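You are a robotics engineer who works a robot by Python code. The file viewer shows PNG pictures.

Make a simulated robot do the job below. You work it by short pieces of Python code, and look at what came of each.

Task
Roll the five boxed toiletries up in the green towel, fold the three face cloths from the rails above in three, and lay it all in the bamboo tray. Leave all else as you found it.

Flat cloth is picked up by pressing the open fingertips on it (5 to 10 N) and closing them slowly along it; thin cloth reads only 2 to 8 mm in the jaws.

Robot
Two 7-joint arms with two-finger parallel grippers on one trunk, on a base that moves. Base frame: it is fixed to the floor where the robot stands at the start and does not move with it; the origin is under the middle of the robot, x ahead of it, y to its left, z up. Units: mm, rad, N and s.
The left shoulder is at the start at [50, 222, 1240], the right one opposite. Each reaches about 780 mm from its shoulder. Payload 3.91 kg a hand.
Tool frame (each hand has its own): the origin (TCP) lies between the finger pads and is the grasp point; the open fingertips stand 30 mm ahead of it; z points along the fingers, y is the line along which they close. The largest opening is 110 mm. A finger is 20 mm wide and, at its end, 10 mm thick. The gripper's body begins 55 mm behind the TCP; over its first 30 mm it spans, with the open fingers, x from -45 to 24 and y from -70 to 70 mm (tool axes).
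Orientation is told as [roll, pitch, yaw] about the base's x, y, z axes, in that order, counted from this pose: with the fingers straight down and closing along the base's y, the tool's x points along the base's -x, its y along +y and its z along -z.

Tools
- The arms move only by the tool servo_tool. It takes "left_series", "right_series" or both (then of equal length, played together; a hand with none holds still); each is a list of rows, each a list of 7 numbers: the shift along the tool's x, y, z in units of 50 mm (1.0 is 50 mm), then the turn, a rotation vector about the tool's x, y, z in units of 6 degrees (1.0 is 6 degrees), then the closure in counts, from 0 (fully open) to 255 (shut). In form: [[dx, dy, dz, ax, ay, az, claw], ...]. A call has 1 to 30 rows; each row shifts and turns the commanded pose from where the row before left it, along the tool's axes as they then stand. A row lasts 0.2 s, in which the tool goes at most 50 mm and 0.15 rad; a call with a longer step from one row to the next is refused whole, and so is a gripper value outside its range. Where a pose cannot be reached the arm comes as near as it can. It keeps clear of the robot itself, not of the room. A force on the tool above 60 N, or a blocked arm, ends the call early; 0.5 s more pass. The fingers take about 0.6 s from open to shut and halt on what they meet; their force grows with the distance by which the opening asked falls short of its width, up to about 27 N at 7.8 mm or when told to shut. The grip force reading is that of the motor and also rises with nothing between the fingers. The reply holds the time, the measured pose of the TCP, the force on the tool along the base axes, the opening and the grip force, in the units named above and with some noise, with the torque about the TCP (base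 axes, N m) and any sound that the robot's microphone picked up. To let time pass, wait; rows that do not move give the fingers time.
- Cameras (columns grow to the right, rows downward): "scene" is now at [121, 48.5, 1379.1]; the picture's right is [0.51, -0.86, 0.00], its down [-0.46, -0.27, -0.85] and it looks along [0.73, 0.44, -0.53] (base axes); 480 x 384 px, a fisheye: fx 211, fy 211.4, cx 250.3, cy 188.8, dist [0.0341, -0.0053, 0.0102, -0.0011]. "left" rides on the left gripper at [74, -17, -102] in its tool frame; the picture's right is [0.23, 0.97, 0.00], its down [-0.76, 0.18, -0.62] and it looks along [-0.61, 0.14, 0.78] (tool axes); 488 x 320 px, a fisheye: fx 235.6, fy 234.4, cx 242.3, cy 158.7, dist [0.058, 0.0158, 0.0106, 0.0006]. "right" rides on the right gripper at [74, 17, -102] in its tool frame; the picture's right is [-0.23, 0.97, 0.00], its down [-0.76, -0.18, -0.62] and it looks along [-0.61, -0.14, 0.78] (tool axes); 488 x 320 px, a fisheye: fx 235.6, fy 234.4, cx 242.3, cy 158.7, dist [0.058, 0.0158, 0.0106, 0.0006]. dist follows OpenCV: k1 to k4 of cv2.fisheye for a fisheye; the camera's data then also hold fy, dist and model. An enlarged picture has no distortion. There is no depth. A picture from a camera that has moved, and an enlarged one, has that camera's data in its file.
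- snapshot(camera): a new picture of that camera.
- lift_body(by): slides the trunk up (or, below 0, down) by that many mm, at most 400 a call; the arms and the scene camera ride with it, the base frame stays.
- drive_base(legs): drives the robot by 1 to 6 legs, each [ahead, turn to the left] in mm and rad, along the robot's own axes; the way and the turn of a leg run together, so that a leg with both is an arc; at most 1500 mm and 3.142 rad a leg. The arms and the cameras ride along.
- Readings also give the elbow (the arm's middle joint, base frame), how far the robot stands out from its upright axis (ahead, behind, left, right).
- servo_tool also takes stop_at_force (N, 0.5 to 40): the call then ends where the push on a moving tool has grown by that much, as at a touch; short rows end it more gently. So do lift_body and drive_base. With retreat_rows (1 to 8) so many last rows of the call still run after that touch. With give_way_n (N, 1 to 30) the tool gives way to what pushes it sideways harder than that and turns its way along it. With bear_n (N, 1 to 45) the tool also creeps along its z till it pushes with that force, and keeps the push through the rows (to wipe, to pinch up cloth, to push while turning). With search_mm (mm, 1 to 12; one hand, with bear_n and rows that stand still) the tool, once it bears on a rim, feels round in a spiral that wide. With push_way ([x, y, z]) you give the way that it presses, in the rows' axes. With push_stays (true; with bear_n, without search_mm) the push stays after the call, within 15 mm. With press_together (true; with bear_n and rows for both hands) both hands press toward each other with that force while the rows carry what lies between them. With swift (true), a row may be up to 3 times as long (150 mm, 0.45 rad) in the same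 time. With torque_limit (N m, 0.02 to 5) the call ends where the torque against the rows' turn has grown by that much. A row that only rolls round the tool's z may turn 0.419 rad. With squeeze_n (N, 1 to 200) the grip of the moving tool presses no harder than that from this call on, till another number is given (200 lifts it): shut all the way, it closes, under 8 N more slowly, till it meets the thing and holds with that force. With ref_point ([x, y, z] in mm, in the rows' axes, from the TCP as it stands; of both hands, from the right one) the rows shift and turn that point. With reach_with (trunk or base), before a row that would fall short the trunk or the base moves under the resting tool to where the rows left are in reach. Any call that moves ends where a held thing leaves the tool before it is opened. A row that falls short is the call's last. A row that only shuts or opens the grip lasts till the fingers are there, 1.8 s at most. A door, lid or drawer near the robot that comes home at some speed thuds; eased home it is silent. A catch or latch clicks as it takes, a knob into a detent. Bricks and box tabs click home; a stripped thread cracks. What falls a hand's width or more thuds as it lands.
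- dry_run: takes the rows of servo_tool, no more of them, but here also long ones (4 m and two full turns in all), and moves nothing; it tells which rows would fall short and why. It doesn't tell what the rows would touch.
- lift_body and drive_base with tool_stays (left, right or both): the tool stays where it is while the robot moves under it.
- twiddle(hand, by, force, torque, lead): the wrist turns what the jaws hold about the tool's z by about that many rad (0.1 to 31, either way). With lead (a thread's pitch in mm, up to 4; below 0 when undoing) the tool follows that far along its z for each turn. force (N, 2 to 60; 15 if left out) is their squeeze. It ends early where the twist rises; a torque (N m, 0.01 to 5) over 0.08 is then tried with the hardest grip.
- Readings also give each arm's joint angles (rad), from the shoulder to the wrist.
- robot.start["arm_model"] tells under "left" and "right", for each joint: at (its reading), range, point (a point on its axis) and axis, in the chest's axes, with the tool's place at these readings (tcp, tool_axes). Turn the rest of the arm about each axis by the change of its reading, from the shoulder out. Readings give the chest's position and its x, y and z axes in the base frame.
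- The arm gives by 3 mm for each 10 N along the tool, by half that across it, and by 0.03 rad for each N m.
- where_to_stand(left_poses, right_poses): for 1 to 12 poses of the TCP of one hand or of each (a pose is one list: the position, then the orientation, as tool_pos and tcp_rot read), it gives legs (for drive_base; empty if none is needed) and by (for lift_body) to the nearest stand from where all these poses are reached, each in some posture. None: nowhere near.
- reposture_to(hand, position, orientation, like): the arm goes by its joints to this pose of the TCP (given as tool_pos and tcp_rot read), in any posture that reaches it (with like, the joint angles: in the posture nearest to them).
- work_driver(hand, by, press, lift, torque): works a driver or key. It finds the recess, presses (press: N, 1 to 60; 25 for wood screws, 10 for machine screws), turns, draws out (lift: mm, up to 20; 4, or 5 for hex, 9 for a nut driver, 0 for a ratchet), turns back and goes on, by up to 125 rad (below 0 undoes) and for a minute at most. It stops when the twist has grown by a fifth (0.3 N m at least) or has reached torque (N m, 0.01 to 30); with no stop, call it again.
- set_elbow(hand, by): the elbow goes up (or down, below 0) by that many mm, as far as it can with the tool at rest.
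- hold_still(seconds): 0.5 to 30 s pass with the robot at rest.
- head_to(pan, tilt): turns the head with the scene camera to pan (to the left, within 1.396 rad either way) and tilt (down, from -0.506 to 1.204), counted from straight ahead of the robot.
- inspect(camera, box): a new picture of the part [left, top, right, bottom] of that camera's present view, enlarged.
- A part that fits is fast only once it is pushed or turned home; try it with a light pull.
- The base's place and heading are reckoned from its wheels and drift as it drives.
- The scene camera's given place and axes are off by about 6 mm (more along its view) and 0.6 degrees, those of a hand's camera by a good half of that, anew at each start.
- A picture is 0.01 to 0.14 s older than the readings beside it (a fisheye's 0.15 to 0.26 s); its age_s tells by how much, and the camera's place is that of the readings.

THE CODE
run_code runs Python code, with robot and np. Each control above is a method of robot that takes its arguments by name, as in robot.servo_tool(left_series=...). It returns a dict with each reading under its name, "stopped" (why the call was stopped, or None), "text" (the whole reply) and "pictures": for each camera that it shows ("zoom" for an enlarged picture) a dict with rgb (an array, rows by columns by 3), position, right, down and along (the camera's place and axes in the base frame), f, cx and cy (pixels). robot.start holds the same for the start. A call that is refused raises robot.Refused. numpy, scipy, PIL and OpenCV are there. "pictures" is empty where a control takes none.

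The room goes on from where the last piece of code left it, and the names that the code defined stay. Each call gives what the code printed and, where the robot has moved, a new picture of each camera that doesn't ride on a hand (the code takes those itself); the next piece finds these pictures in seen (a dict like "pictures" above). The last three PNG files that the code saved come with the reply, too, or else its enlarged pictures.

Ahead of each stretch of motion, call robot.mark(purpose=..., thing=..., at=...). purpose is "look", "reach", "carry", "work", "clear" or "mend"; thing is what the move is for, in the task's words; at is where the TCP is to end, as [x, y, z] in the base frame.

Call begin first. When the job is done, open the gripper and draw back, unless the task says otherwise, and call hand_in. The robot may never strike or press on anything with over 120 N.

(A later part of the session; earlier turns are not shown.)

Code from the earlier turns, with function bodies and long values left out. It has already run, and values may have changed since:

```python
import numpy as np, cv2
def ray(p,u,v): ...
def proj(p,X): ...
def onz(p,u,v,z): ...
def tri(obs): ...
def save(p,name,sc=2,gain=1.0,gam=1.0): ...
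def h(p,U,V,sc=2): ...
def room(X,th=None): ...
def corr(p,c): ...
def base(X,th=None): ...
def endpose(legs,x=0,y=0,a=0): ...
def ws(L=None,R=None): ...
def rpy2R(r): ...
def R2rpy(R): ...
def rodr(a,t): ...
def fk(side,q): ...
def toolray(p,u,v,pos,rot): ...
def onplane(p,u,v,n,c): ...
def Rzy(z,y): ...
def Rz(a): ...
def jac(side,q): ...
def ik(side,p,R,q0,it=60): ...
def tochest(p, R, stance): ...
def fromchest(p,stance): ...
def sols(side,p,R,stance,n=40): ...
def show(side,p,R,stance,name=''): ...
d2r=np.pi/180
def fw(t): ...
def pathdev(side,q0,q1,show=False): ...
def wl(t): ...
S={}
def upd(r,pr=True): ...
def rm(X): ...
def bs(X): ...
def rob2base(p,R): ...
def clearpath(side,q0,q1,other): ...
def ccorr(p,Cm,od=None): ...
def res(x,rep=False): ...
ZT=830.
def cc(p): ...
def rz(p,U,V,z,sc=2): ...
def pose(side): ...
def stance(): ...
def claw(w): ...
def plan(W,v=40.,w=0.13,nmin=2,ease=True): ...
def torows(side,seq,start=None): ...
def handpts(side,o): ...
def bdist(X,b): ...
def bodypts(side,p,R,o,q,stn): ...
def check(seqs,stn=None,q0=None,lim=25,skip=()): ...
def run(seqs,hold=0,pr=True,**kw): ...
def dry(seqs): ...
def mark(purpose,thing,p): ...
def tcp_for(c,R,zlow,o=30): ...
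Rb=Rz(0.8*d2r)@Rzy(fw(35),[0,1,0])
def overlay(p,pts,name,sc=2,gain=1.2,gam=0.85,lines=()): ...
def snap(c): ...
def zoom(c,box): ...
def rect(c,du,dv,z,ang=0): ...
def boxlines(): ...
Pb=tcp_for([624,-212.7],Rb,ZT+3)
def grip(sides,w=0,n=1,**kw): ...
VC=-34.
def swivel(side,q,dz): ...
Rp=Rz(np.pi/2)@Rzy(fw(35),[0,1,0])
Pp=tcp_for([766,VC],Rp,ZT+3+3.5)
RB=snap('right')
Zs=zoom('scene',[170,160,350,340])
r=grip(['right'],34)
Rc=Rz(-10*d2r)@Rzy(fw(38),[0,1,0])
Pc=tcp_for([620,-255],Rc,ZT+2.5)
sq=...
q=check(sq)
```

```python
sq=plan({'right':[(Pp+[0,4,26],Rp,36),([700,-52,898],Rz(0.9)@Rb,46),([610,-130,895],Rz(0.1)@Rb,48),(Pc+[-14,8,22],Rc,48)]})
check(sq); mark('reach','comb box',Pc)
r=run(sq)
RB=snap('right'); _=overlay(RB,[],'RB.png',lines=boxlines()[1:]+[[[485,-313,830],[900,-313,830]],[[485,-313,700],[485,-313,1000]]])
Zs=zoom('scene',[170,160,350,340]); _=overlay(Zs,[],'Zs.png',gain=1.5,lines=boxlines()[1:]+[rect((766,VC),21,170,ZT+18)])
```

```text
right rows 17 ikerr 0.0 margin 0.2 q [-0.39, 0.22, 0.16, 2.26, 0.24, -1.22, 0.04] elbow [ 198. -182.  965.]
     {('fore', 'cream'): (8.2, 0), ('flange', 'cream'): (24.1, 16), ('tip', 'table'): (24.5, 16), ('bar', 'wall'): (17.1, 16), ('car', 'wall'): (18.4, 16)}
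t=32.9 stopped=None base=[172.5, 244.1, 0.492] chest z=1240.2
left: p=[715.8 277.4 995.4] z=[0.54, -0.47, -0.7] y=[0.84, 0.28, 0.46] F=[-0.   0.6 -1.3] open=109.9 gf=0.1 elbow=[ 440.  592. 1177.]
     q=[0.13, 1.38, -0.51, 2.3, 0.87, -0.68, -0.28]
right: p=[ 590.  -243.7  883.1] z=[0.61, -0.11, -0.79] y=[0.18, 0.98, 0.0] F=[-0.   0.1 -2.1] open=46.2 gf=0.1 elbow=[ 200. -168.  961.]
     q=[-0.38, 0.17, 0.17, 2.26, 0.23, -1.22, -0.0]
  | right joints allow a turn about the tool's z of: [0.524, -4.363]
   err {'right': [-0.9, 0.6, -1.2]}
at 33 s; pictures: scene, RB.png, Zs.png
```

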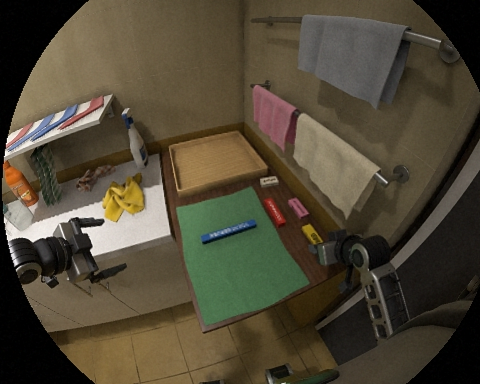

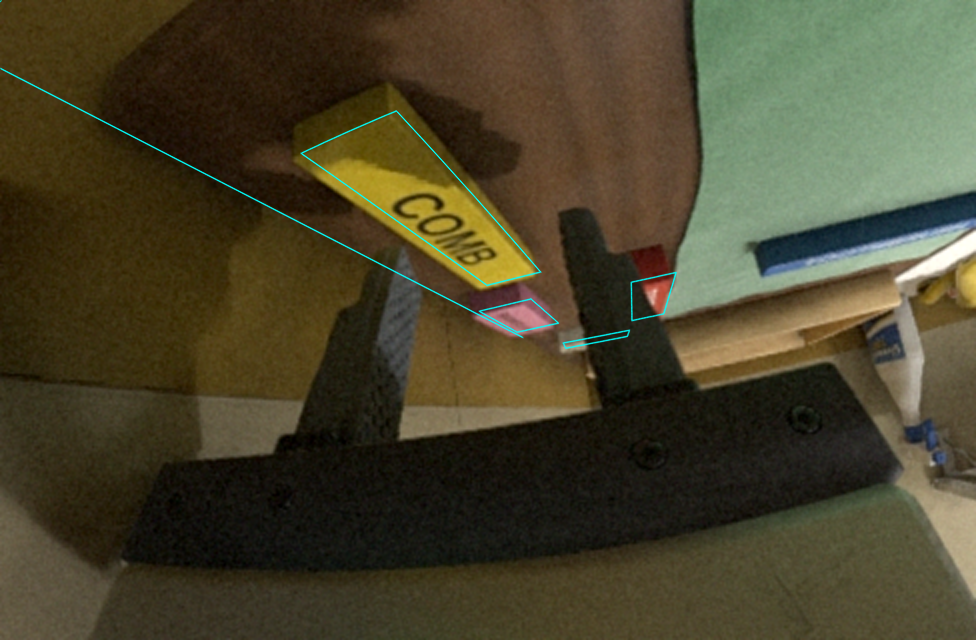

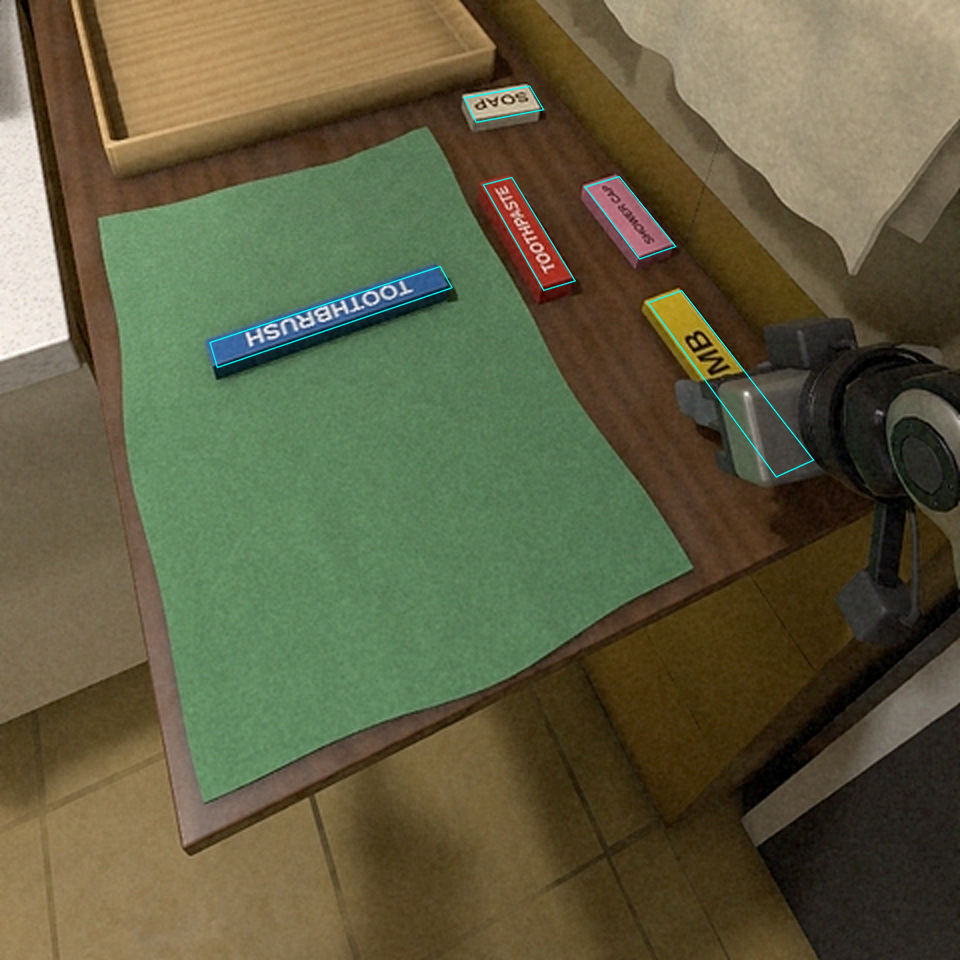

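```python
Pc=tcp_for([620,-256],Rc,ZT+3)
sq=plan({'right':[(Pc+[-7,2,13],Rc,54),(Pc,Rc,54)]},v=10); r=run(sq,pr=False); print(pose('right')[0],S['right_wrist_force'],r['stopped'])
r=grip(['right'],0); print(S['right_opening'],S['right_gripper_force'],S['right_wrist_force'])
Rp=Rz(np.pi/2)@Rzy(fw(38),[0,1,0]); Pp=tcp_for([803.5,VC-4],Rp,ZT+3+3.5); print(Pp)
sq=plan({'right':[(Pc+[-2,14,22],Rc,0),([630,-130,895],Rz(0.25)@Rzy(fw(38),[0,1,0]),0),([730,-55,905],Rz(1.0)@Rzy(fw(38),[0,1,0]),0),(Pp+[0,0,28],Rp,0),(Pp+[0,0,14],Rp,0)]})
check(sq); dry(sq)
RB=snap('right'); _=overlay(RB,[],'RB.png')
```

```text
[ 604.8 -252.6  863.3] [0.0, -0.5, -1.6] None
28.6 15.9 [0.8, 1.2, -0.5]
[803.5 -53.4 866.3]
right rows 16 ikerr 0.0001 margin 0.24 q [0.79, 0.14, -0.47, 0.88, 1.08, -1.51, -1.47] elbow [ 516. -195. 1045.]
     {('tip', 'table'): (20.5, 15), ('bar', 'wall'): (17.3, 0), ('car', 'wall'): (18.6, 0), ('flange', 'cream'): (16.8, 1), ('neck', 'cream'): (22.3, 0), ('fore', 'cream'): (-0.4, 12), ('wrist', 'cream'): (19.6, 14), ('elbow', 'cream'): (9.7, 14)}
dry: every row is in reach
at 36 s; pictures: scene, RB.png
```

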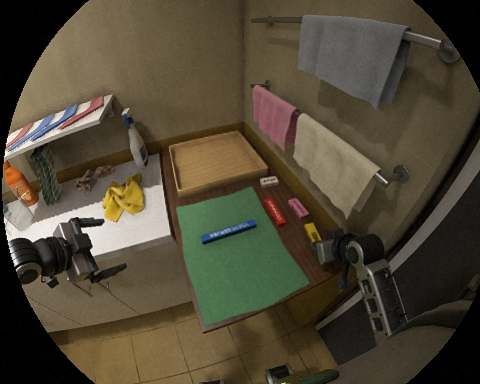

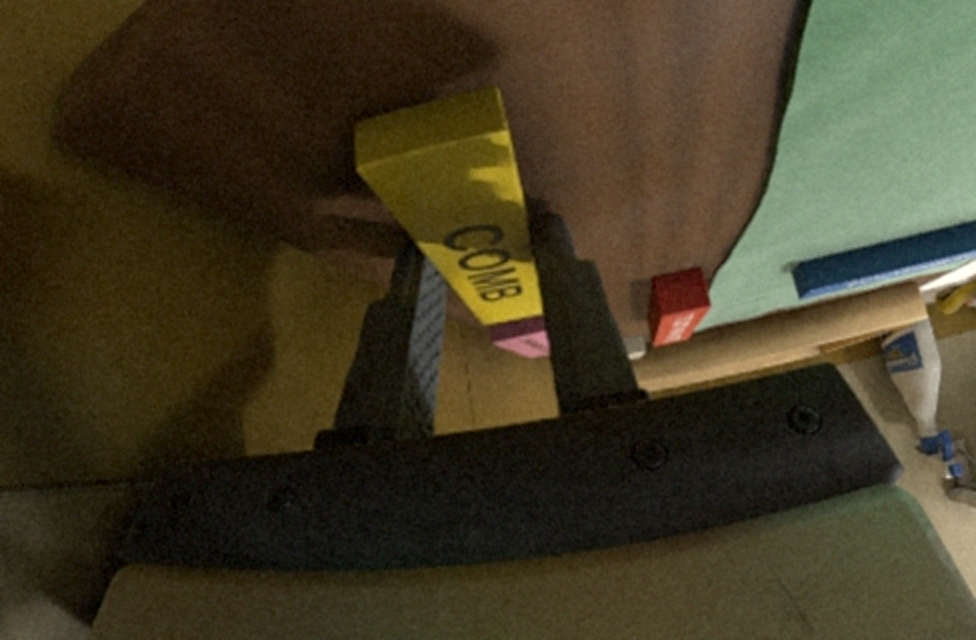

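```python
Pp=tcp_for([804.5,VC+8],Rp,ZT+3+3.5)
sq=plan({'right':[(Pc+[-2,14,20],Rc,0),([630,-130,892],Rz(0.25)@Rzy(fw(38),[0,1,0]),0),([730,-45,898],Rz(1.0)@Rzy(fw(38),[0,1,0]),0),(Pp+[0,0,26],Rp,0),(Pp+[0,0,16],Rp,0)]},v=[25,40,40,35,12])
check(sq); mark('carry','comb box',Pp); r=run(sq)
RB=snap('right'); _=overlay(RB,[],'RB.png',lines=[rect((765,VC),21,170,ZT+18),rect((804.5,VC+12),28.5,140,ZT+3+11+16.5)])
Zs=zoom('scene',[170,130,370,330]); _=overlay(Zs,[],'Zs.png',gain=1.5)
```

```text
right rows 17 ikerr 0.0001 margin 0.26 q [0.79, 0.12, -0.48, 0.89, 1.07, -1.5, -1.45] elbow [ 518. -189. 1045.]
     {('tip', 'table'): (14.2, 0), ('bar', 'wall'): (13.4, 0), ('car', 'wall'): (14.7, 0), ('flange', 'cream'): (16.9, 1), ('neck', 'cream'): (23.4, 1), ('fore', 'cream'): (6.4, 13), ('elbow', 'cream'): (13.5, 15)}
t=39.6 stopped=None base=[172.5, 244.1, 0.492] chest z=1240.0
left: p=[715.9 277.2 995.4] z=[0.54, -0.47, -0.7] y=[0.84, 0.28, 0.46] F=[ 0.2  0.8 -1.2] open=109.9 gf=0.0 elbow=[ 440.  591. 1177.]
     q=[0.13, 1.38, -0.51, 2.3, 0.87, -0.68, -0.28]
right: p=[804.4 -41.  882.8] z=[0.0, 0.62, -0.79] y=[-1.0, -0.0, -0.0] F=[-1.7 -0.4  1. ] open=28.6 gf=15.9 elbow=[ 518. -188. 1045.]
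     q=[0.8, 0.11, -0.48, 0.88, 1.07, -1.5, -1.46]
  | right joints allow a turn about the tool's z of: [4.712, -1.571]
   err {'right': [-0.1, 0.4, 0.5]}
at 40 s; pictures: scene, RB.png, Zs.png
```

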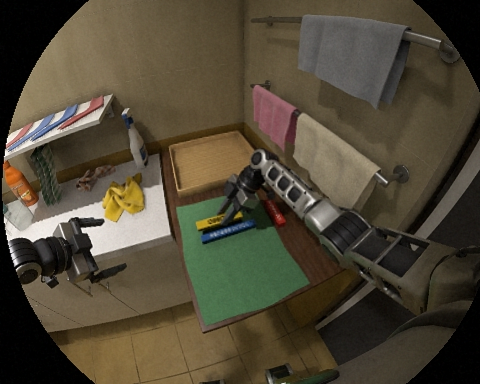

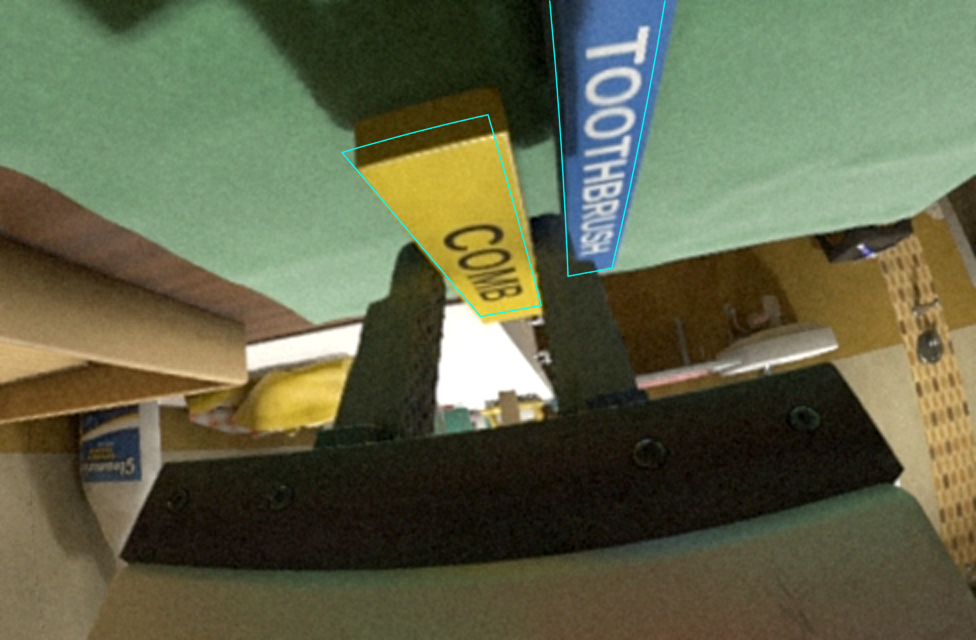

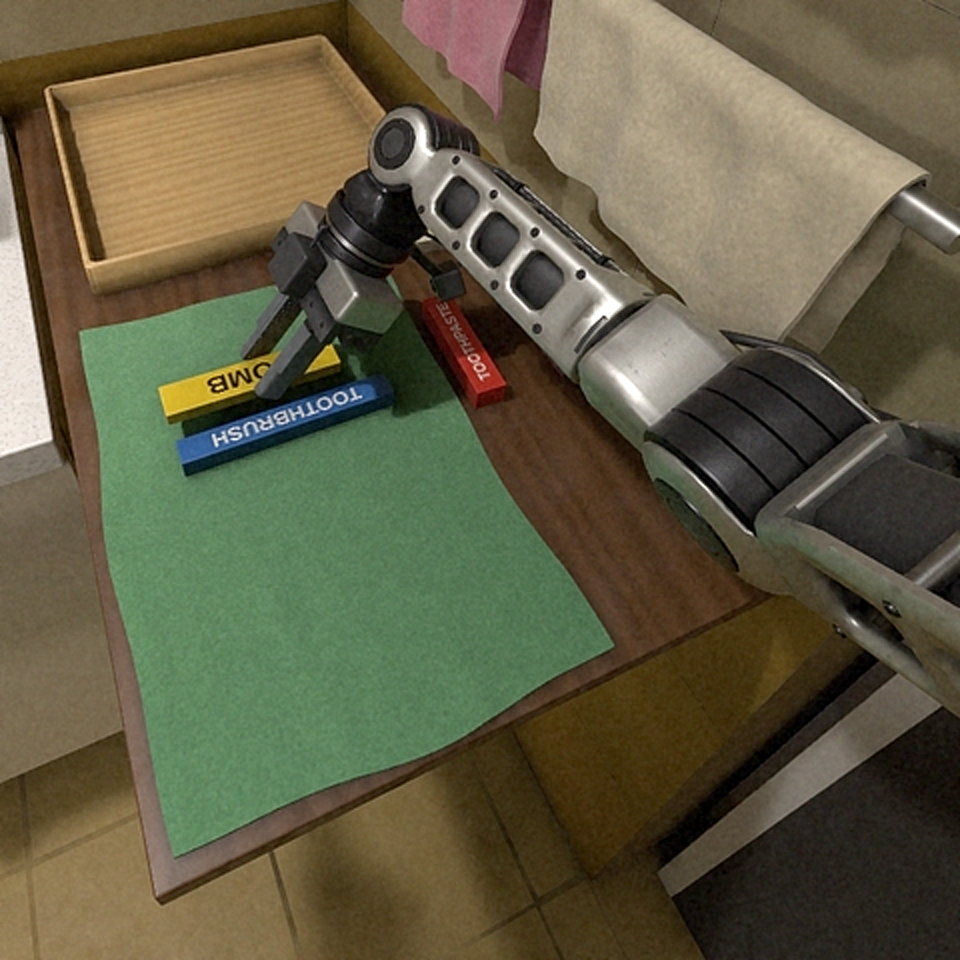

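```python
sq=plan({'right':[(Pp+[0.5,0,0.5],Rp,0)]},v=8); r=run(sq,pr=False); print(pose('right')[0],S['right_wrist_force'],r['stopped'])
r=grip(['right'],35); print(S['right_opening'])
def Rx(a): return rodr(np.array([1.,0,0]),a)
Rt=Rz(-3*d2r)@Rx(-8*d2r)@Rzy(fw(15),[0,1,0]); print(Rt[:,2]); Pt=tcp_for([783,-195],Rt,ZT+5,o=42); print(Pt)
sq=plan({'right':[(Pp+[0,2,26],Rp,36),([785,-85,902],Rz(0.8)@Rzy(fw(22),[0,1,0]),42),(Pt+[-4,5,24],Rt,42)]},v=[20,40,40])
q=check(sq); check({'right':[(Pt,Rt,42)]},q0=q)
```

```text
[804.8 -41.6 866.3] [0.0, -2.0, -0.1] None
34.8
[ 0.3 -0.1 -1. ]
[ 776.7 -191.3  870.6]
right rows 16 ikerr 0.0001 margin 0.32 q [0.54, 0.24, -0.41, 1.5, 0.22, -1.69, 0.23] elbow [ 453. -218.  999.]
     {('tip', 'table'): (17.6, 0), ('fore', 'cream'): (5.7, 5), ('elbow', 'cream'): (13.9, 1), ('bar', 'cream'): (15.3, 15)}
right rows 1 ikerr 0.0 margin 0.4 q [0.52, 0.24, -0.41, 1.43, 0.21, -1.61, 0.22] elbow [ 451. -217.  997.]
     {('tip', 'table'): (5.0, 0), ('fore', 'cream'): (6.0, 0)}
at 41 s; pictures: scene
```

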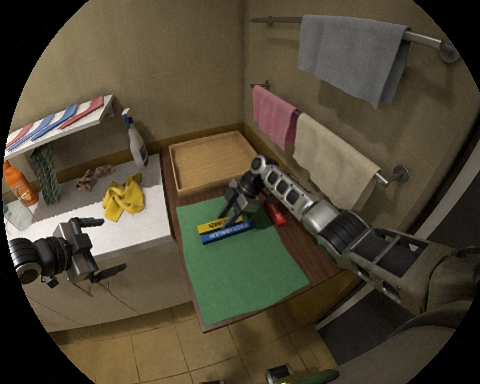

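```python
mark('reach','toothpaste box',Pt); r=run(sq)
RB=snap('right'); _=overlay(RB,[],'RB.png',lines=boxlines()[2:])
Zs=zoom('scene',[180,160,330,310]); _=overlay(Zs,[],'Zs.png',gain=1.5,lines=[rect((765,VC),21,170,ZT+18),rect((804.5,VC+12),28.5,140,ZT+14)])
```

```text
t=45.0 stopped=None base=[172.5, 244.1, 0.492] chest z=1240.5
left: p=[715.9 277.4 995.4] z=[0.54, -0.47, -0.7] y=[0.84, 0.28, 0.46] F=[ 0.1  1.  -1. ] open=109.9 gf=0.1 elbow=[ 440.  591. 1178.]
     q=[0.13, 1.38, -0.51, 2.3, 0.87, -0.68, -0.28]
right: p=[ 773.3 -186.4  894.7] z=[0.26, -0.15, -0.95] y=[0.05, 0.99, -0.14] F=[-0.8  1.  -1.5] open=40.8 gf=0.1 elbow=[ 452. -212.  998.]
     q=[0.53, 0.22, -0.39, 1.49, 0.19, -1.68, 0.21]
  | right joints allow a turn about the tool's z of: [2.793, -3.84]
   err {'right': [0.6, -0.1, 0.1]}
at 45 s; pictures: scene, RB.png, Zs.png
```

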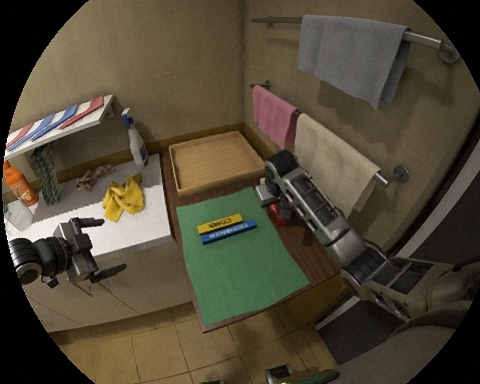

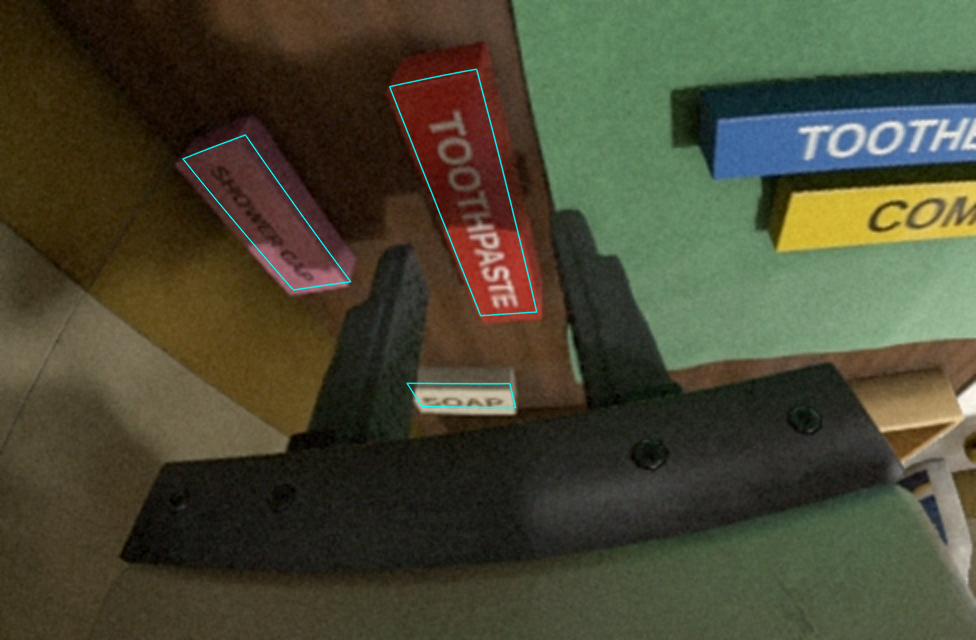

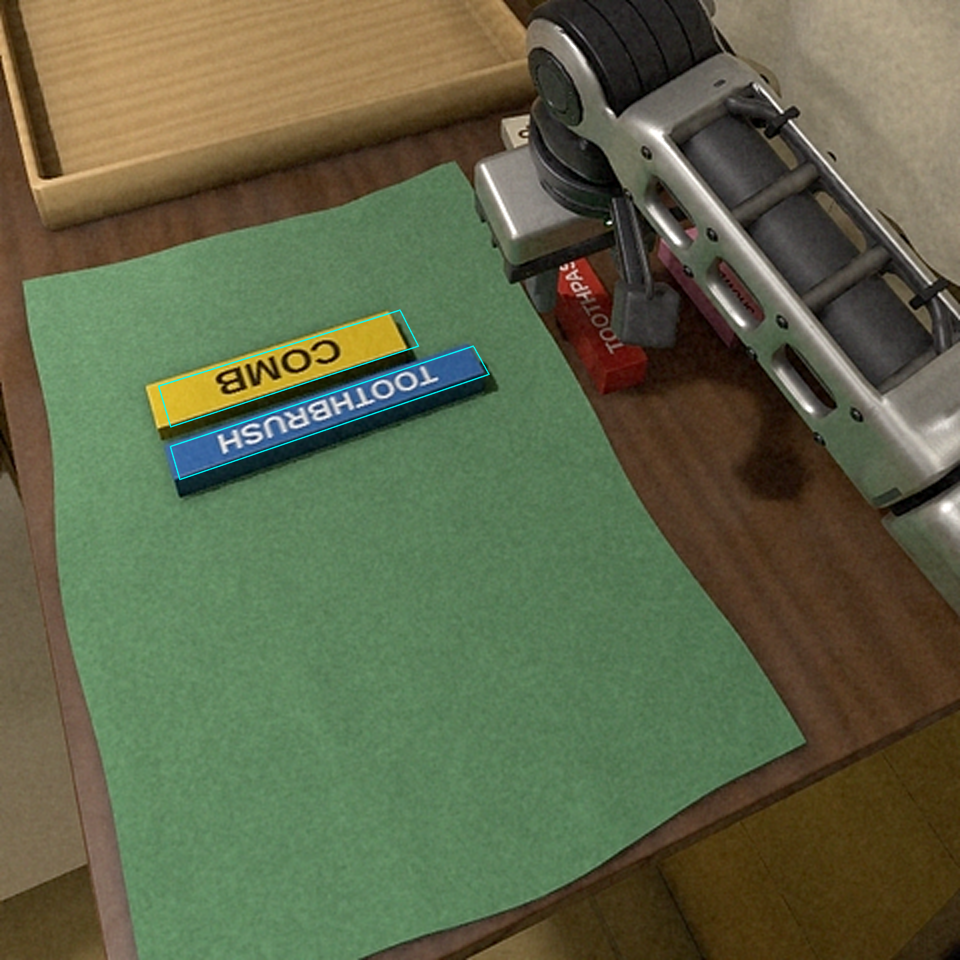

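```python
Pt=tcp_for([784,-195],Rt,ZT+5,o=42)
sq=plan({'right':[(Pt,Rt,42)]},v=14); r=run(sq,pr=False); print(pose('right')[0],S['right_wrist_force'],r['stopped'])
r=grip(['right'],0); print(S['right_opening'],S['right_gripper_force'],S['right_wrist_force'])
Rp=Rz(91*d2r)@Rzy(fw(15),[0,1,0]); Pp=tcp_for([805.5,VC-20],Rp,ZT+14+8.5,o=25); print(Pp)
sq=plan({'right':[(Pt+[0,6,30],Rt,0),([785,-110,915],Rz(0.7)@Rzy(fw(15),[0,1,0]),0),(Pp+[0,0,24],Rp,0),(Pp+[0,0,10],Rp,0)]},v=[25,40,40,12])
check(sq)
if 20<S['right_opening']<30:
    mark('carry','toothpaste box',Pp); r=run(sq)
    RB=snap('right'); _=overlay(RB,[],'RB.png',lines=[rect((805,VC+17),28.5,140,ZT+14,1.5),rect((805.5,VC-20),25,111,ZT+14+18+11,1)])
    Zs=zoom('scene',[180,160,330,310]); _=overlay(Zs,[],'Zs.png',gain=1.5,lines=[rect((805.5,VC-20),25,111,ZT+14+18+11,1)])
```

```text
[ 776.9 -191.   870.4] [0.6, -0.3, 0.4] None
26.2 12.7 [1.0, -0.4, 0.7]
[805.6 -60.5 884.1]
right rows 17 ikerr 0.0 margin 0.31 q [0.86, 0.12, -0.65, 1.01, 0.8, -1.62, -1.25] elbow [ 529. -188. 1059.]
     {('tip', 'table'): (21.8, 0), ('bar', 'cream'): (12.7, 1), ('fore', 'cream'): (4.5, 7), ('elbow', 'cream'): (5.1, 14)}
t=50.9 stopped=None base=[172.5, 244.1, 0.492] chest z=1240.5
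left: p=[715.9 277.4 995.4] z=[0.54, -0.47, -0.7] y=[0.84, 0.28, 0.46] F=[ 0.4  1.1 -1.1] open=109.9 gf=0.2 elbow=[ 440.  591. 1178.]
     q=[0.13, 1.38, -0.51, 2.3, 0.87, -0.68, -0.28]
right: p=[805.8 -59.7 893.8] z=[-0.0, 0.26, -0.97] y=[-1.0, -0.02, 0.0] F=[-1.1 -0.   0.2] open=25.9 gf=15.5 elbow=[ 529. -186. 1060.]
     q=[0.86, 0.11, -0.65, 1.0, 0.79, -1.61, -1.25]
  | right joints allow a turn about the tool's z of: [4.712, -1.745]
   err {'right': [0.2, 0.8, -0.3]}
at 51 s; pictures: scene, RB.png, Zs.png
```

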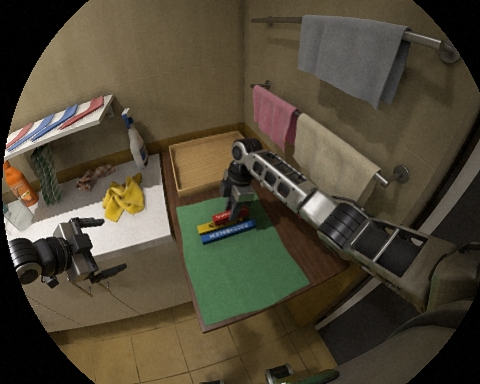

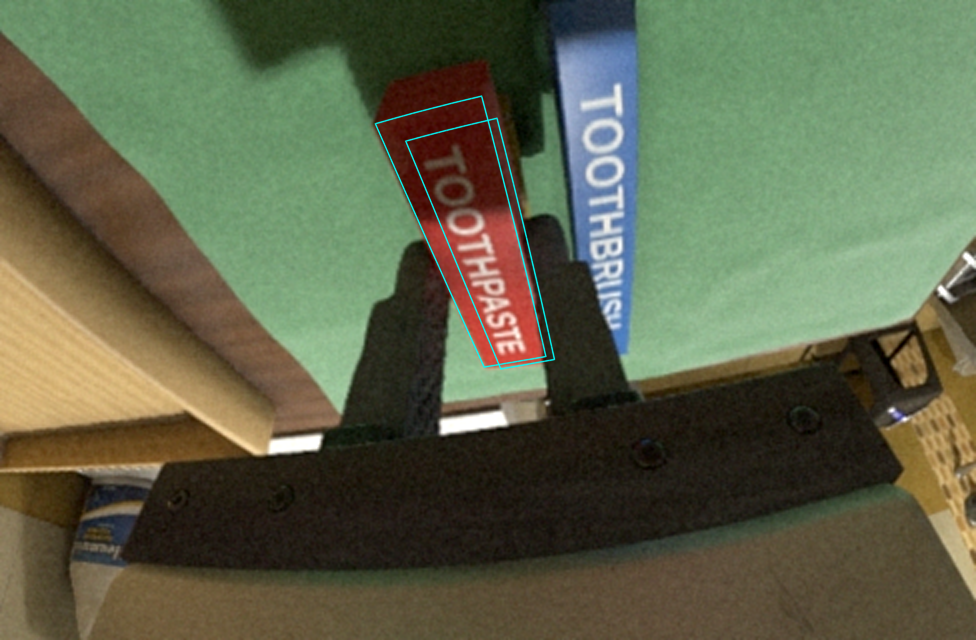

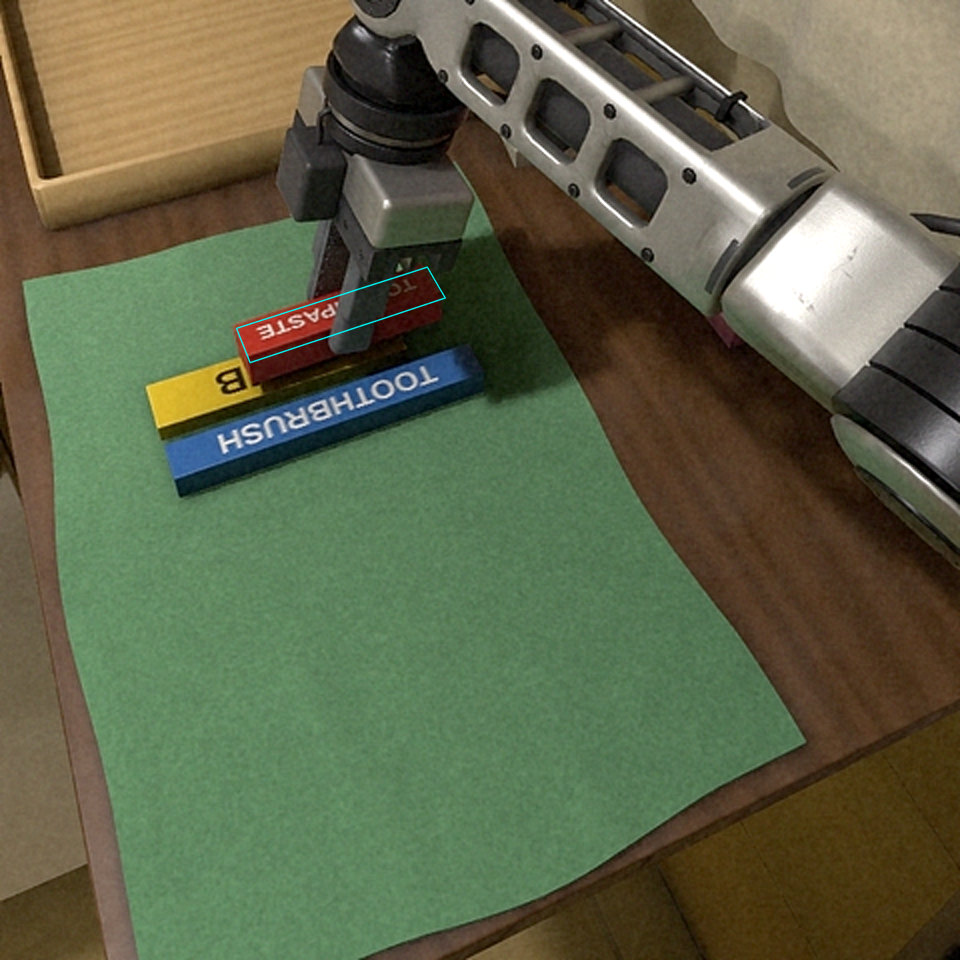

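```python
sq=plan({'right':[(Pp+[-1,0,-0.5],Rp,0)]},v=7); r=run(sq,pr=False); print(pose('right')[0],S['right_wrist_force'],r['stopped'])
r=grip(['right'],38); print(S['right_opening'])
Rk=Rz(-90.5*d2r)@Rzy(fw(35),[0,1,0]); Pk=tcp_for([770,-277],Rk,ZT+3,o=100); print(Pk)
sq=plan({'right':[(Pp+[-1,0,26],Rp,40),([775,-100,915],Rz(0)@Rzy(fw(18),[0,1,0]),80),([770,-180,895],Rz(-60*d2r)@Rzy(fw(28),[0,1,0]),100),(Pk+[0,22,18],Rk,100)]},v=[20,40,40,40])
q=check(sq); check({'right':[(Pk,Rk,100)]},q0=q); dry(sq)
```

```text
[805.  -60.8 885.1] [-1.0, -1.7, 1.4] None
38.1
[ 770.1 -262.7  863.3]
right rows 28 ikerr 0.0 margin 0.26 q [0.6, -0.03, -0.21, 1.15, -0.52, -1.75, 1.52] elbow [ 484. -146. 1006.]
     {('elbow', 'cream'): (4.8, 1), ('fore', 'cream'): (20.2, 6), ('tip', 'table'): (21.0, 27)}
right rows 1 ikerr 0.0 margin 0.33 q [0.6, 0.01, -0.19, 1.1, -0.5, -1.68, 1.53] elbow [ 483. -156. 1006.]
     {('tip', 'table'): (3.0, 0), ('fing', 'table'): (23.5, 0), ('tip', 'wall'): (24.4, 0)}
dry: every row is in reach
at 52 s; pictures: scene
```

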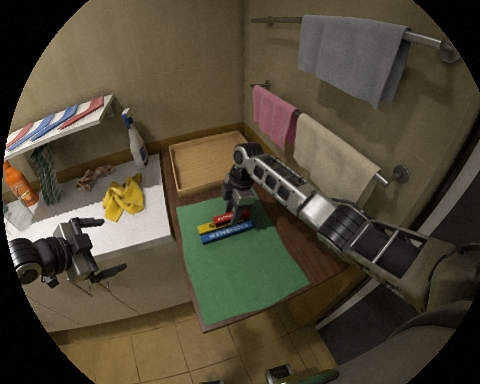

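```python
mark('reach','shower cap box',Pk); r=run(sq)
RB=snap('right'); _=overlay(RB,[],'RB.png',lines=boxlines()[3:])
Zs=zoom('scene',[180,160,330,310]); _=overlay(Zs,[],'Zs.png',gain=1.5,lines=[rect((805,VC-20),25,111,ZT+14+18,1)])
```

```text
t=58.3 stopped=None base=[172.5, 244.1, 0.492] chest z=1240.5
left: p=[715.9 277.4 995.4] z=[0.54, -0.47, -0.7] y=[0.84, 0.28, 0.46] F=[ 0.   1.2 -0.8] open=109.9 gf=0.0 elbow=[ 440.  591. 1178.]
     q=[0.13, 1.38, -0.51, 2.3, 0.87, -0.68, -0.28]
right: p=[ 770.6 -240.7  880.9] z=[-0.01, -0.57, -0.82] y=[1.0, -0.0, -0.0] F=[ 0.7  2.7 -1.7] open=101.0 gf=0.1 elbow=[ 485. -143. 1007.]
     q=[0.61, -0.04, -0.2, 1.14, -0.54, -1.74, 1.51]
  | right joints allow a turn about the tool's z of: [1.571, -5.236]
   err {'right': [0.4, -0.0, -0.4]}
at 58 s; pictures: scene, RB.png, Zs.png
```

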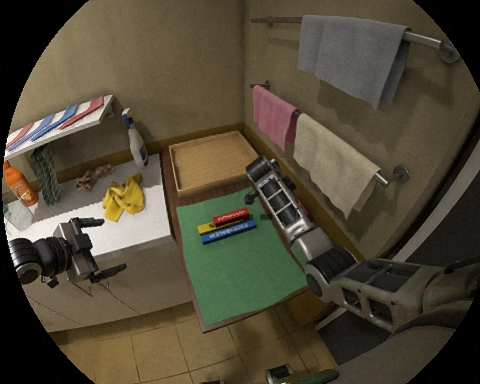

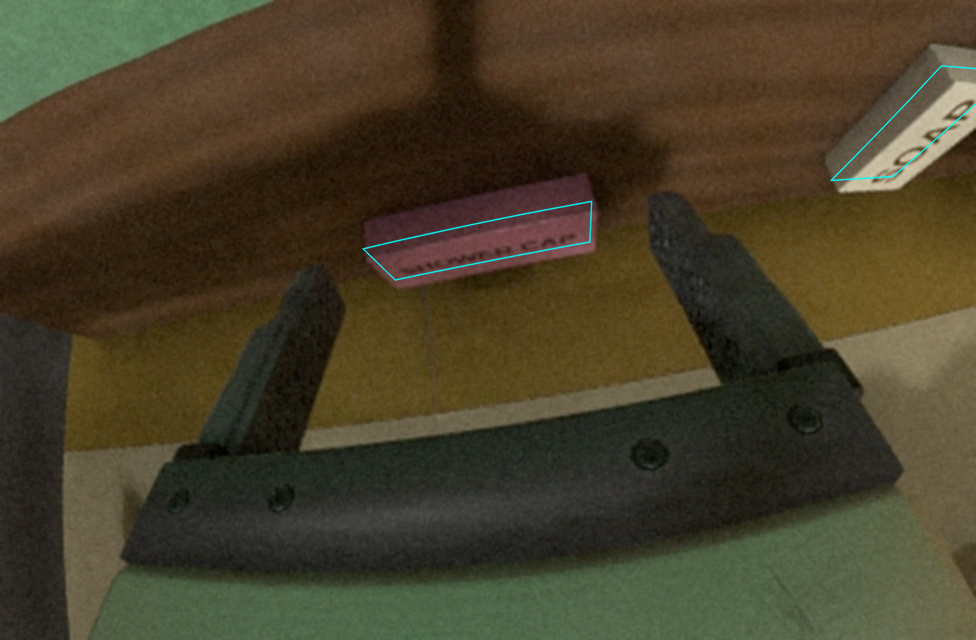

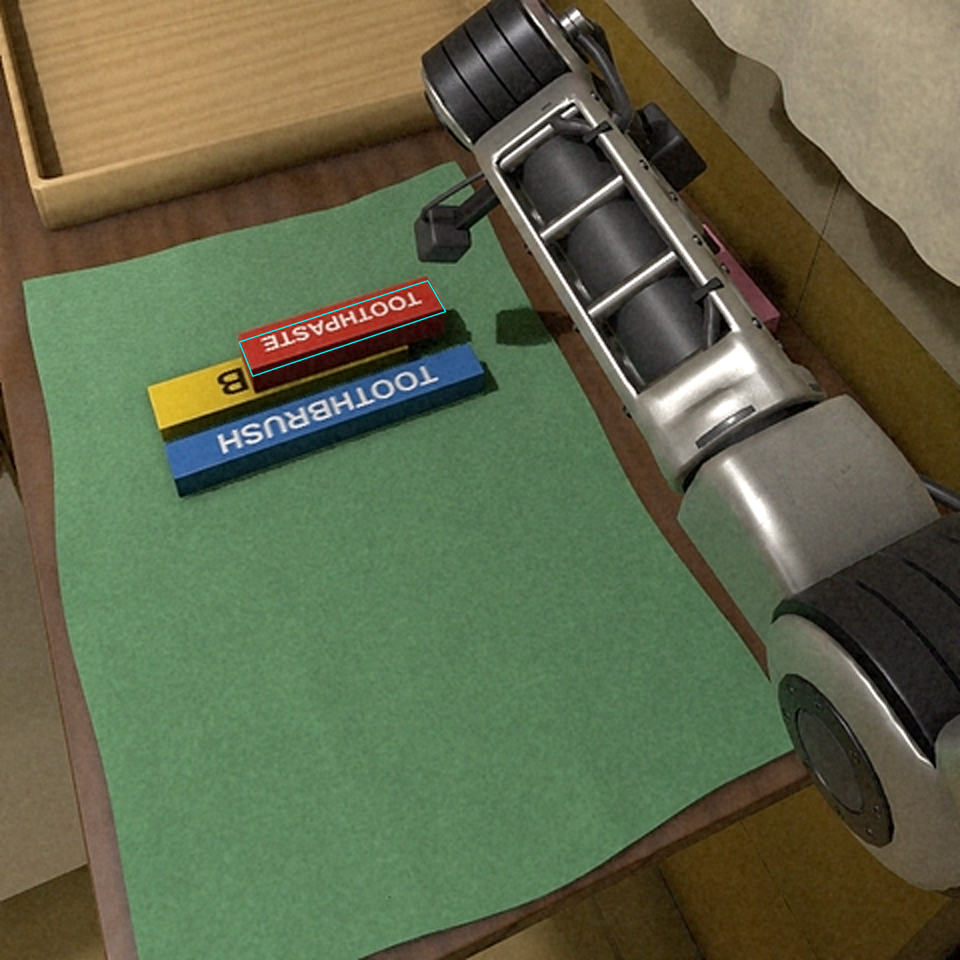

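```python
sq=plan({'right':[(Pk+[0,8,9],Rk,101),(Pk+[0,0,0.5],Rk,101)]},v=14); r=run(sq,pr=False); print(pose('right')[0],S['right_wrist_force'],r['stopped'])
r=grip(['right'],0); print(S['right_opening'],S['right_gripper_force'],S['right_wrist_force'])
Rp=Rz(1*d2r)@Rzy(fw(35),[0,1,0]); Pp=tcp_for([767.5,VC-35],Rp,ZT+3+15+4.5,o=80); print(Pp)
sq=plan({'right':[(Pk+[0,14,22],Rk,0),([752,-170,905],Rz(-50*d2r)@Rzy(fw(35),[0,1,0]),0),(Pp+[0,0,26],Rp,0),(Pp+[0,0,10],Rp,0)]},v=[25,40,40,12])
check(sq)
if 74<S['right_opening']<86:
    mark('carry','shower cap box',Pp); r=run(sq)
    RB=snap('right'); _=overlay(RB,[],'RB.png',lines=[rect((765,VC),21,170,ZT+18,1),rect((767.5,VC-35),32,80,ZT+18+13.5+11,1)])
    Zs=zoom('scene',[180,160,330,310]); _=overlay(Zs,[],'Zs.png',gain=1.5,lines=[rect((767.5,VC-35),32,80,ZT+18+13.5+11,1)])
```

```text
[ 770.4 -263.1  863.3] [-0.1, 1.2, -1.2] None
78.0 15.0 [0.3, 2.2, -0.9]
[753.2 -69.3 882.8]
right rows 17 ikerr 0.0 margin 0.26 q [0.3, 0.19, -0.56, 1.79, 0.08, -1.38, 0.44] elbow [ 396. -192.  965.]
     {('tip', 'table'): (13.9, 0)}
t=65.1 stopped=None base=[172.5, 244.1, 0.492] chest z=1239.8
left: p=[715.8 277.3 995.5] z=[0.54, -0.47, -0.7] y=[0.84, 0.28, 0.46] F=[ 0.3  1.  -0.9] open=109.9 gf=0.2 elbow=[ 440.  591. 1177.]
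     q=[0.13, 1.38, -0.51, 2.3, 0.87, -0.68, -0.28]
right: p=[753.1 -69.2 893.4] z=[0.57, 0.01, -0.82] y=[-0.02, 1.0, 0.0] F=[ 0.4  0.4 -1.5] open=78.0 gf=15.0 elbow=[ 397. -195.  966.]
     q=[0.32, 0.2, -0.57, 1.78, 0.1, -1.38, 0.44]
  | right joints allow a turn about the tool's z of: [0.873, -5.061]
   err {'right': [-0.0, 0.1, 0.6]}
at 65 s; pictures: scene, RB.png, Zs.png
```

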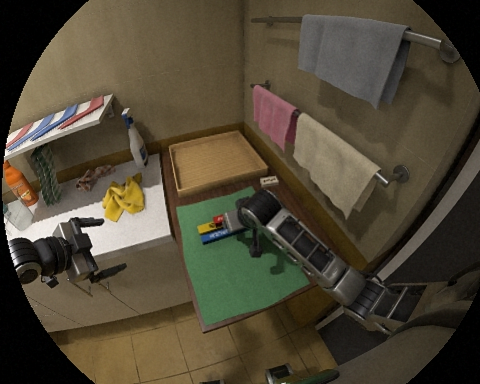

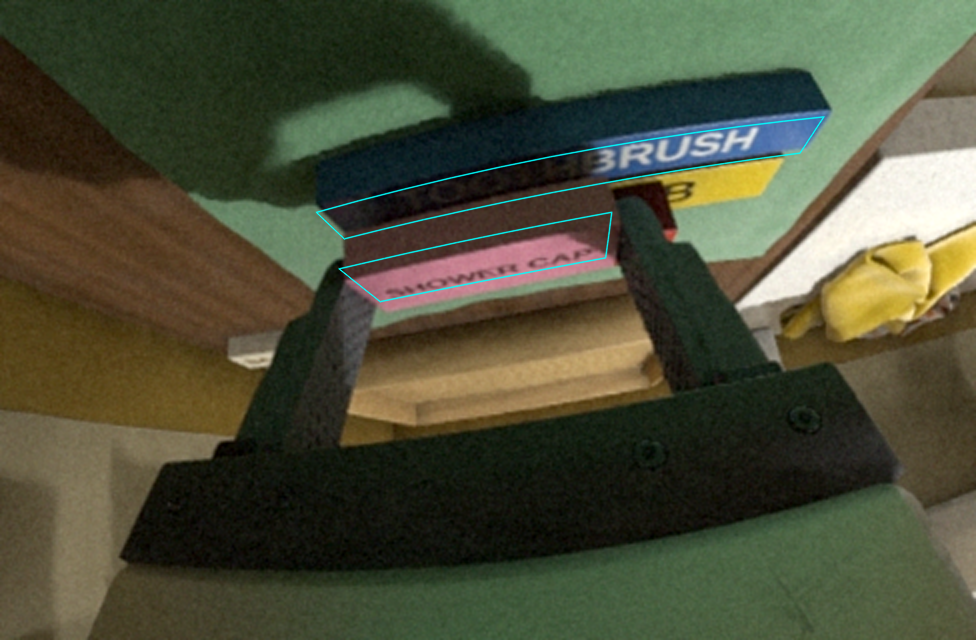

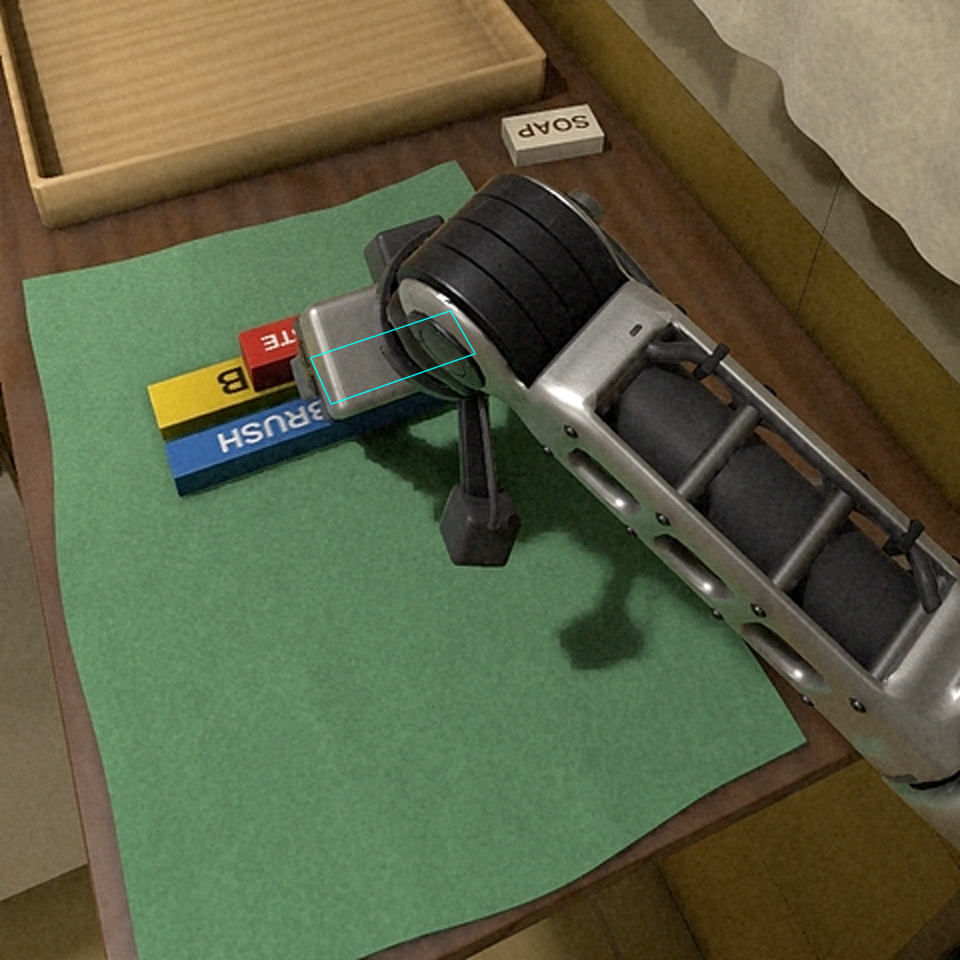

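```python
Pp2=Pp+[-4,0,-0.5]
sq=plan({'right':[(Pp2,Rp,0)]},v=7); r=run(sq,pr=False); print(pose('right')[0],S['right_wrist_force'],r['stopped'])
r=grip(['right'],92); print(S['right_opening'])
# plan for the soap from the nearer stand
STB=(400,80,-0.151,1240)
for ysign in(-1,1):
  for tl in(35,42):
    Rs=Rz(-7*d2r)@Rzy(wl(tl),[ysign,0,0]); Ps=tcp_for([929,-248],Rs,ZT+3,o=46); print(ysign,tl,Ps)
    Rs2=Rzy(wl(tl),[ysign,0,0]); Ps2=tcp_for([766,VC+46],Rs2,ZT+22,o=34)
    check({'right':[(Ps+[0,60,10],Rs,46),(Ps,Rs,46),(Ps+[0,60,15],Rs,34),(Ps2,Rs2,34)]},stn=STB,q0={'right':np.array([0.7,0,-0.2,1,-0.5,-1.7,1.5*ysign])})
```

```text
[748.8 -68.8 884.1] [1.2, 0.9, 1.5] None
91.8
-1 35 [ 930.7 -233.8  863.3]
right rows 4 ikerr 0.4354 margin 0.17 q [0.51, -0.23, -0.93, 1.0, -0.19, -1.67, -0.89] elbow [576. -88. 995.]
     {('tip', 'table'): (3.0, 1), ('tip', 'trayN'): (7.6, 1), ('fing', 'trayN'): (1.9, 1), ('tip', 'trayR'): (9.6, 1), ('fing', 'table'): (23.5, 1), ('fing', 'trayR'): (6.9, 1), ('box', 'trayN'): (18.1, 1), ('cam', 'pink'): (6.0, 1)}
-1 42 [ 931.  -231.4  862. ]
right rows 4 ikerr 0.2222 margin 0.07 q [0.23, -0.33, -0.72, 1.31, -0.76, -1.92, -1.18] elbow [509. -52. 973.]
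     {('tip', 'table'): (3.0, 1), ('tip', 'trayN'): (7.7, 0), ('fing', 'trayN'): (1.7, 0), ('box', 'trayN'): (12.8, 1), ('tip', 'trayR'): (9.6, 1), ('fing', 'table'): (21.6, 1), ('fing', 'trayR'): (9.1, 1), ('bar', 'trayN'): (21.4, 1), ('cam', 'pink'): (14.1, 1)}
1 35 [ 930.7 -233.8  863.3]
right rows 4 ikerr 0.4366 margin 0.17 q [0.49, -0.23, -0.9, 1.0, -0.23, -1.67, 2.24] elbow [572. -86. 993.]
     {('tip', 'table'): (3.0, 1), ('tip', 'trayN'): (7.6, 1), ('fing', 'trayN'): (1.9, 1), ('fing', 'table'): (23.5, 1), ('tip', 'trayR'): (9.6, 1), ('fing', 'trayR'): (6.9, 1), ('cam', 'trayN'): (15.7, 1)}
1 42 [ 931.  -231.4  862. ]
right rows 4 ikerr 0.2225 margin 0.06 q [0.21, -0.34, -0.7, 1.32, -0.79, -1.91, 1.95] elbow [505. -48. 973.]
     {('tip', 'table'): (3.0, 1), ('tip', 'trayN'): (7.7, 0), ('fing', 'trayN'): (1.7, 0), ('cam', 'trayN'): (-0.4, 1), ('fing', 'table'): (21.6, 1), ('tip', 'trayR'): (9.6, 1), ('fing', 'trayR'): (9.1, 1), ('bar', 'trayN'): (21.4, 1)}
at 67 s; pictures: scene
```

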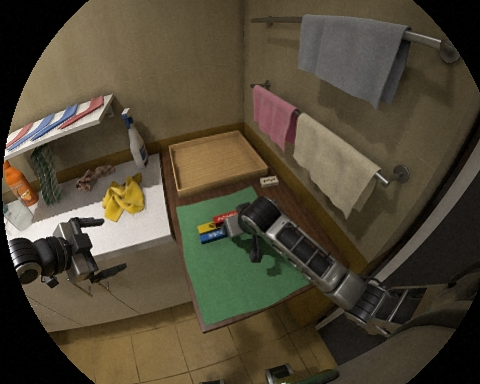

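```python
B=[rz(Zs,*x,ZT) for x in((516,166),(603,151))]; print(B)
for H in(12,14,16):
    T=np.array([rz(Zs,*x,ZT+H) for x in((513,149),(604,134),(588,104),(502,118))]); print(H,T.round(1).tolist(),T.mean(0))
print('tray bottom',rz(Zs,51,229,ZT),rz(Zs,541,97,ZT),'top',rz(Zs,44,192,870),rz(Zs,546,59,870))
def Ry(a): return rodr(np.array([0,1.,0]),a)
for zc in(1240,1170):
  STB=(400,80,-0.151,zc)
  for ysign in(-1,1):
    Rs=Ry(-4*d2r)@Rzy(wl(38),[ysign,0,0]); Ps=tcp_for([929,-248],Rs,ZT+2.5,o=48); print(zc,ysign,Ps,Rs[:,2])
    q,e=ik('right',*tochest(Ps,Rs,STB),[0.8,0,-0.2,0.8,-0.5,-1.5,1.5*ysign]); print(q.round(2).tolist(),e)
    check({'right':[(Ps,Rs,48),(Ps+[0,50,14],Rs,48)]},stn=STB,q0={'right':q})
```

```text
[array([ 916.7, -213.6,  830. ]), array([ 907.7, -274.8,  830. ])]
12 [[921.0, -212.8, 842.0], [911.3, -276.2, 842.0], [943.7, -281.2, 842.0], [952.8, -219.5, 842.0]] [ 932.2 -247.4  842. ]
14 [[919.0, -211.7, 844.0], [909.3, -274.9, 844.0], [941.6, -279.9, 844.0], [950.7, -218.4, 844.0]] [ 930.1 -246.2  844. ]
16 [[917.0, -210.7, 846.0], [907.3, -273.6, 846.0], [939.5, -278.6, 846.0], [948.6, -217.3, 846.0]] [ 928.1 -245.1  846. ]
tray bottom [975.7  83.1 830. ] [ 976.1 -261.6  830. ] top [965.7  80.  870. ] [ 968.7 -259.   870. ]
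1240 -1 [ 927.6 -232.6  864.6] [ 0.1 -0.6 -0.8]
[0.73, -0.1, -0.26, 0.84, -0.56, -1.59, -1.44] 1.2590940484580804e-06
right rows 2 ikerr 0.0 margin 0.22 q [0.74, -0.18, -0.3, 0.85, -0.59, -1.66, -1.4] elbow [ 634. -120. 1038.]
     {('tip', 'table'): (2.5, 0), ('tip', 'trayN'): (6.4, 1), ('tip', 'trayR'): (7.2, 0), ('fing', 'trayN'): (3.8, 0), ('fing', 'trayR'): (12.3, 0), ('fing', 'table'): (21.9, 0), ('cam', 'pink'): (7.2, 0)}
1240 1 [ 927.6 -232.6  864.6] [ 0.1 -0.6 -0.8]
[0.73, -0.11, -0.24, 0.84, -0.58, -1.58, 1.69] 1.4102868982724892e-06
right rows 2 ikerr 0.0 margin 0.21 q [0.74, -0.19, -0.28, 0.85, -0.62, -1.66, 1.74] elbow [ 633. -117. 1038.]
     {('tip', 'table'): (2.5, 0), ('fing', 'table'): (21.9, 0), ('tip', 'trayN'): (6.4, 1), ('tip', 'trayR'): (7.2, 0), ('fing', 'trayN'): (3.8, 0), ('fing', 'trayR'): (12.3, 0), ('cam', 'trayN'): (21.6, 0)}
1170 -1 [ 927.6 -232.6  864.6] [ 0.1 -0.6 -0.8]
[0.75, -0.08, -0.27, 1.06, -0.56, -1.78, -1.57] 8.370068150030608e-06
right rows 2 ikerr 0.0 margin 0.16 q [0.77, -0.17, -0.31, 1.05, -0.59, -1.85, -1.52] elbow [ 640. -123.  974.]
     {('tip', 'table'): (2.5, 0), ('tip', 'trayN'): (6.4, 1), ('tip', 'trayR'): (7.2, 0), ('fing', 'trayN'): (3.8, 0), ('fing', 'trayR'): (12.3, 0), ('fing', 'table'): (21.9, 0), ('cam', 'pink'): (7.2, 0)}
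1170 1 [ 927.6 -232.6  864.6] [ 0.1 -0.6 -0.8]
[0.75, -0.09, -0.25, 1.06, -0.58, -1.77, 1.56] 8.775705131599753e-06
right rows 2 ikerr 0.0 margin 0.17 q [0.77, -0.18, -0.29, 1.05, -0.62, -1.84, 1.61] elbow [ 639. -121.  974.]
     {('tip', 'table'): (2.5, 0), ('fing', 'table'): (21.9, 0), ('tip', 'trayN'): (6.4, 1), ('tip', 'trayR'): (7.2, 0), ('fing', 'trayN'): (3.8, 0), ('fing', 'trayR'): (12.3, 0), ('cam', 'trayN'): (21.6, 0)}
at 67 s; pictures: none, as the robot has not moved
```

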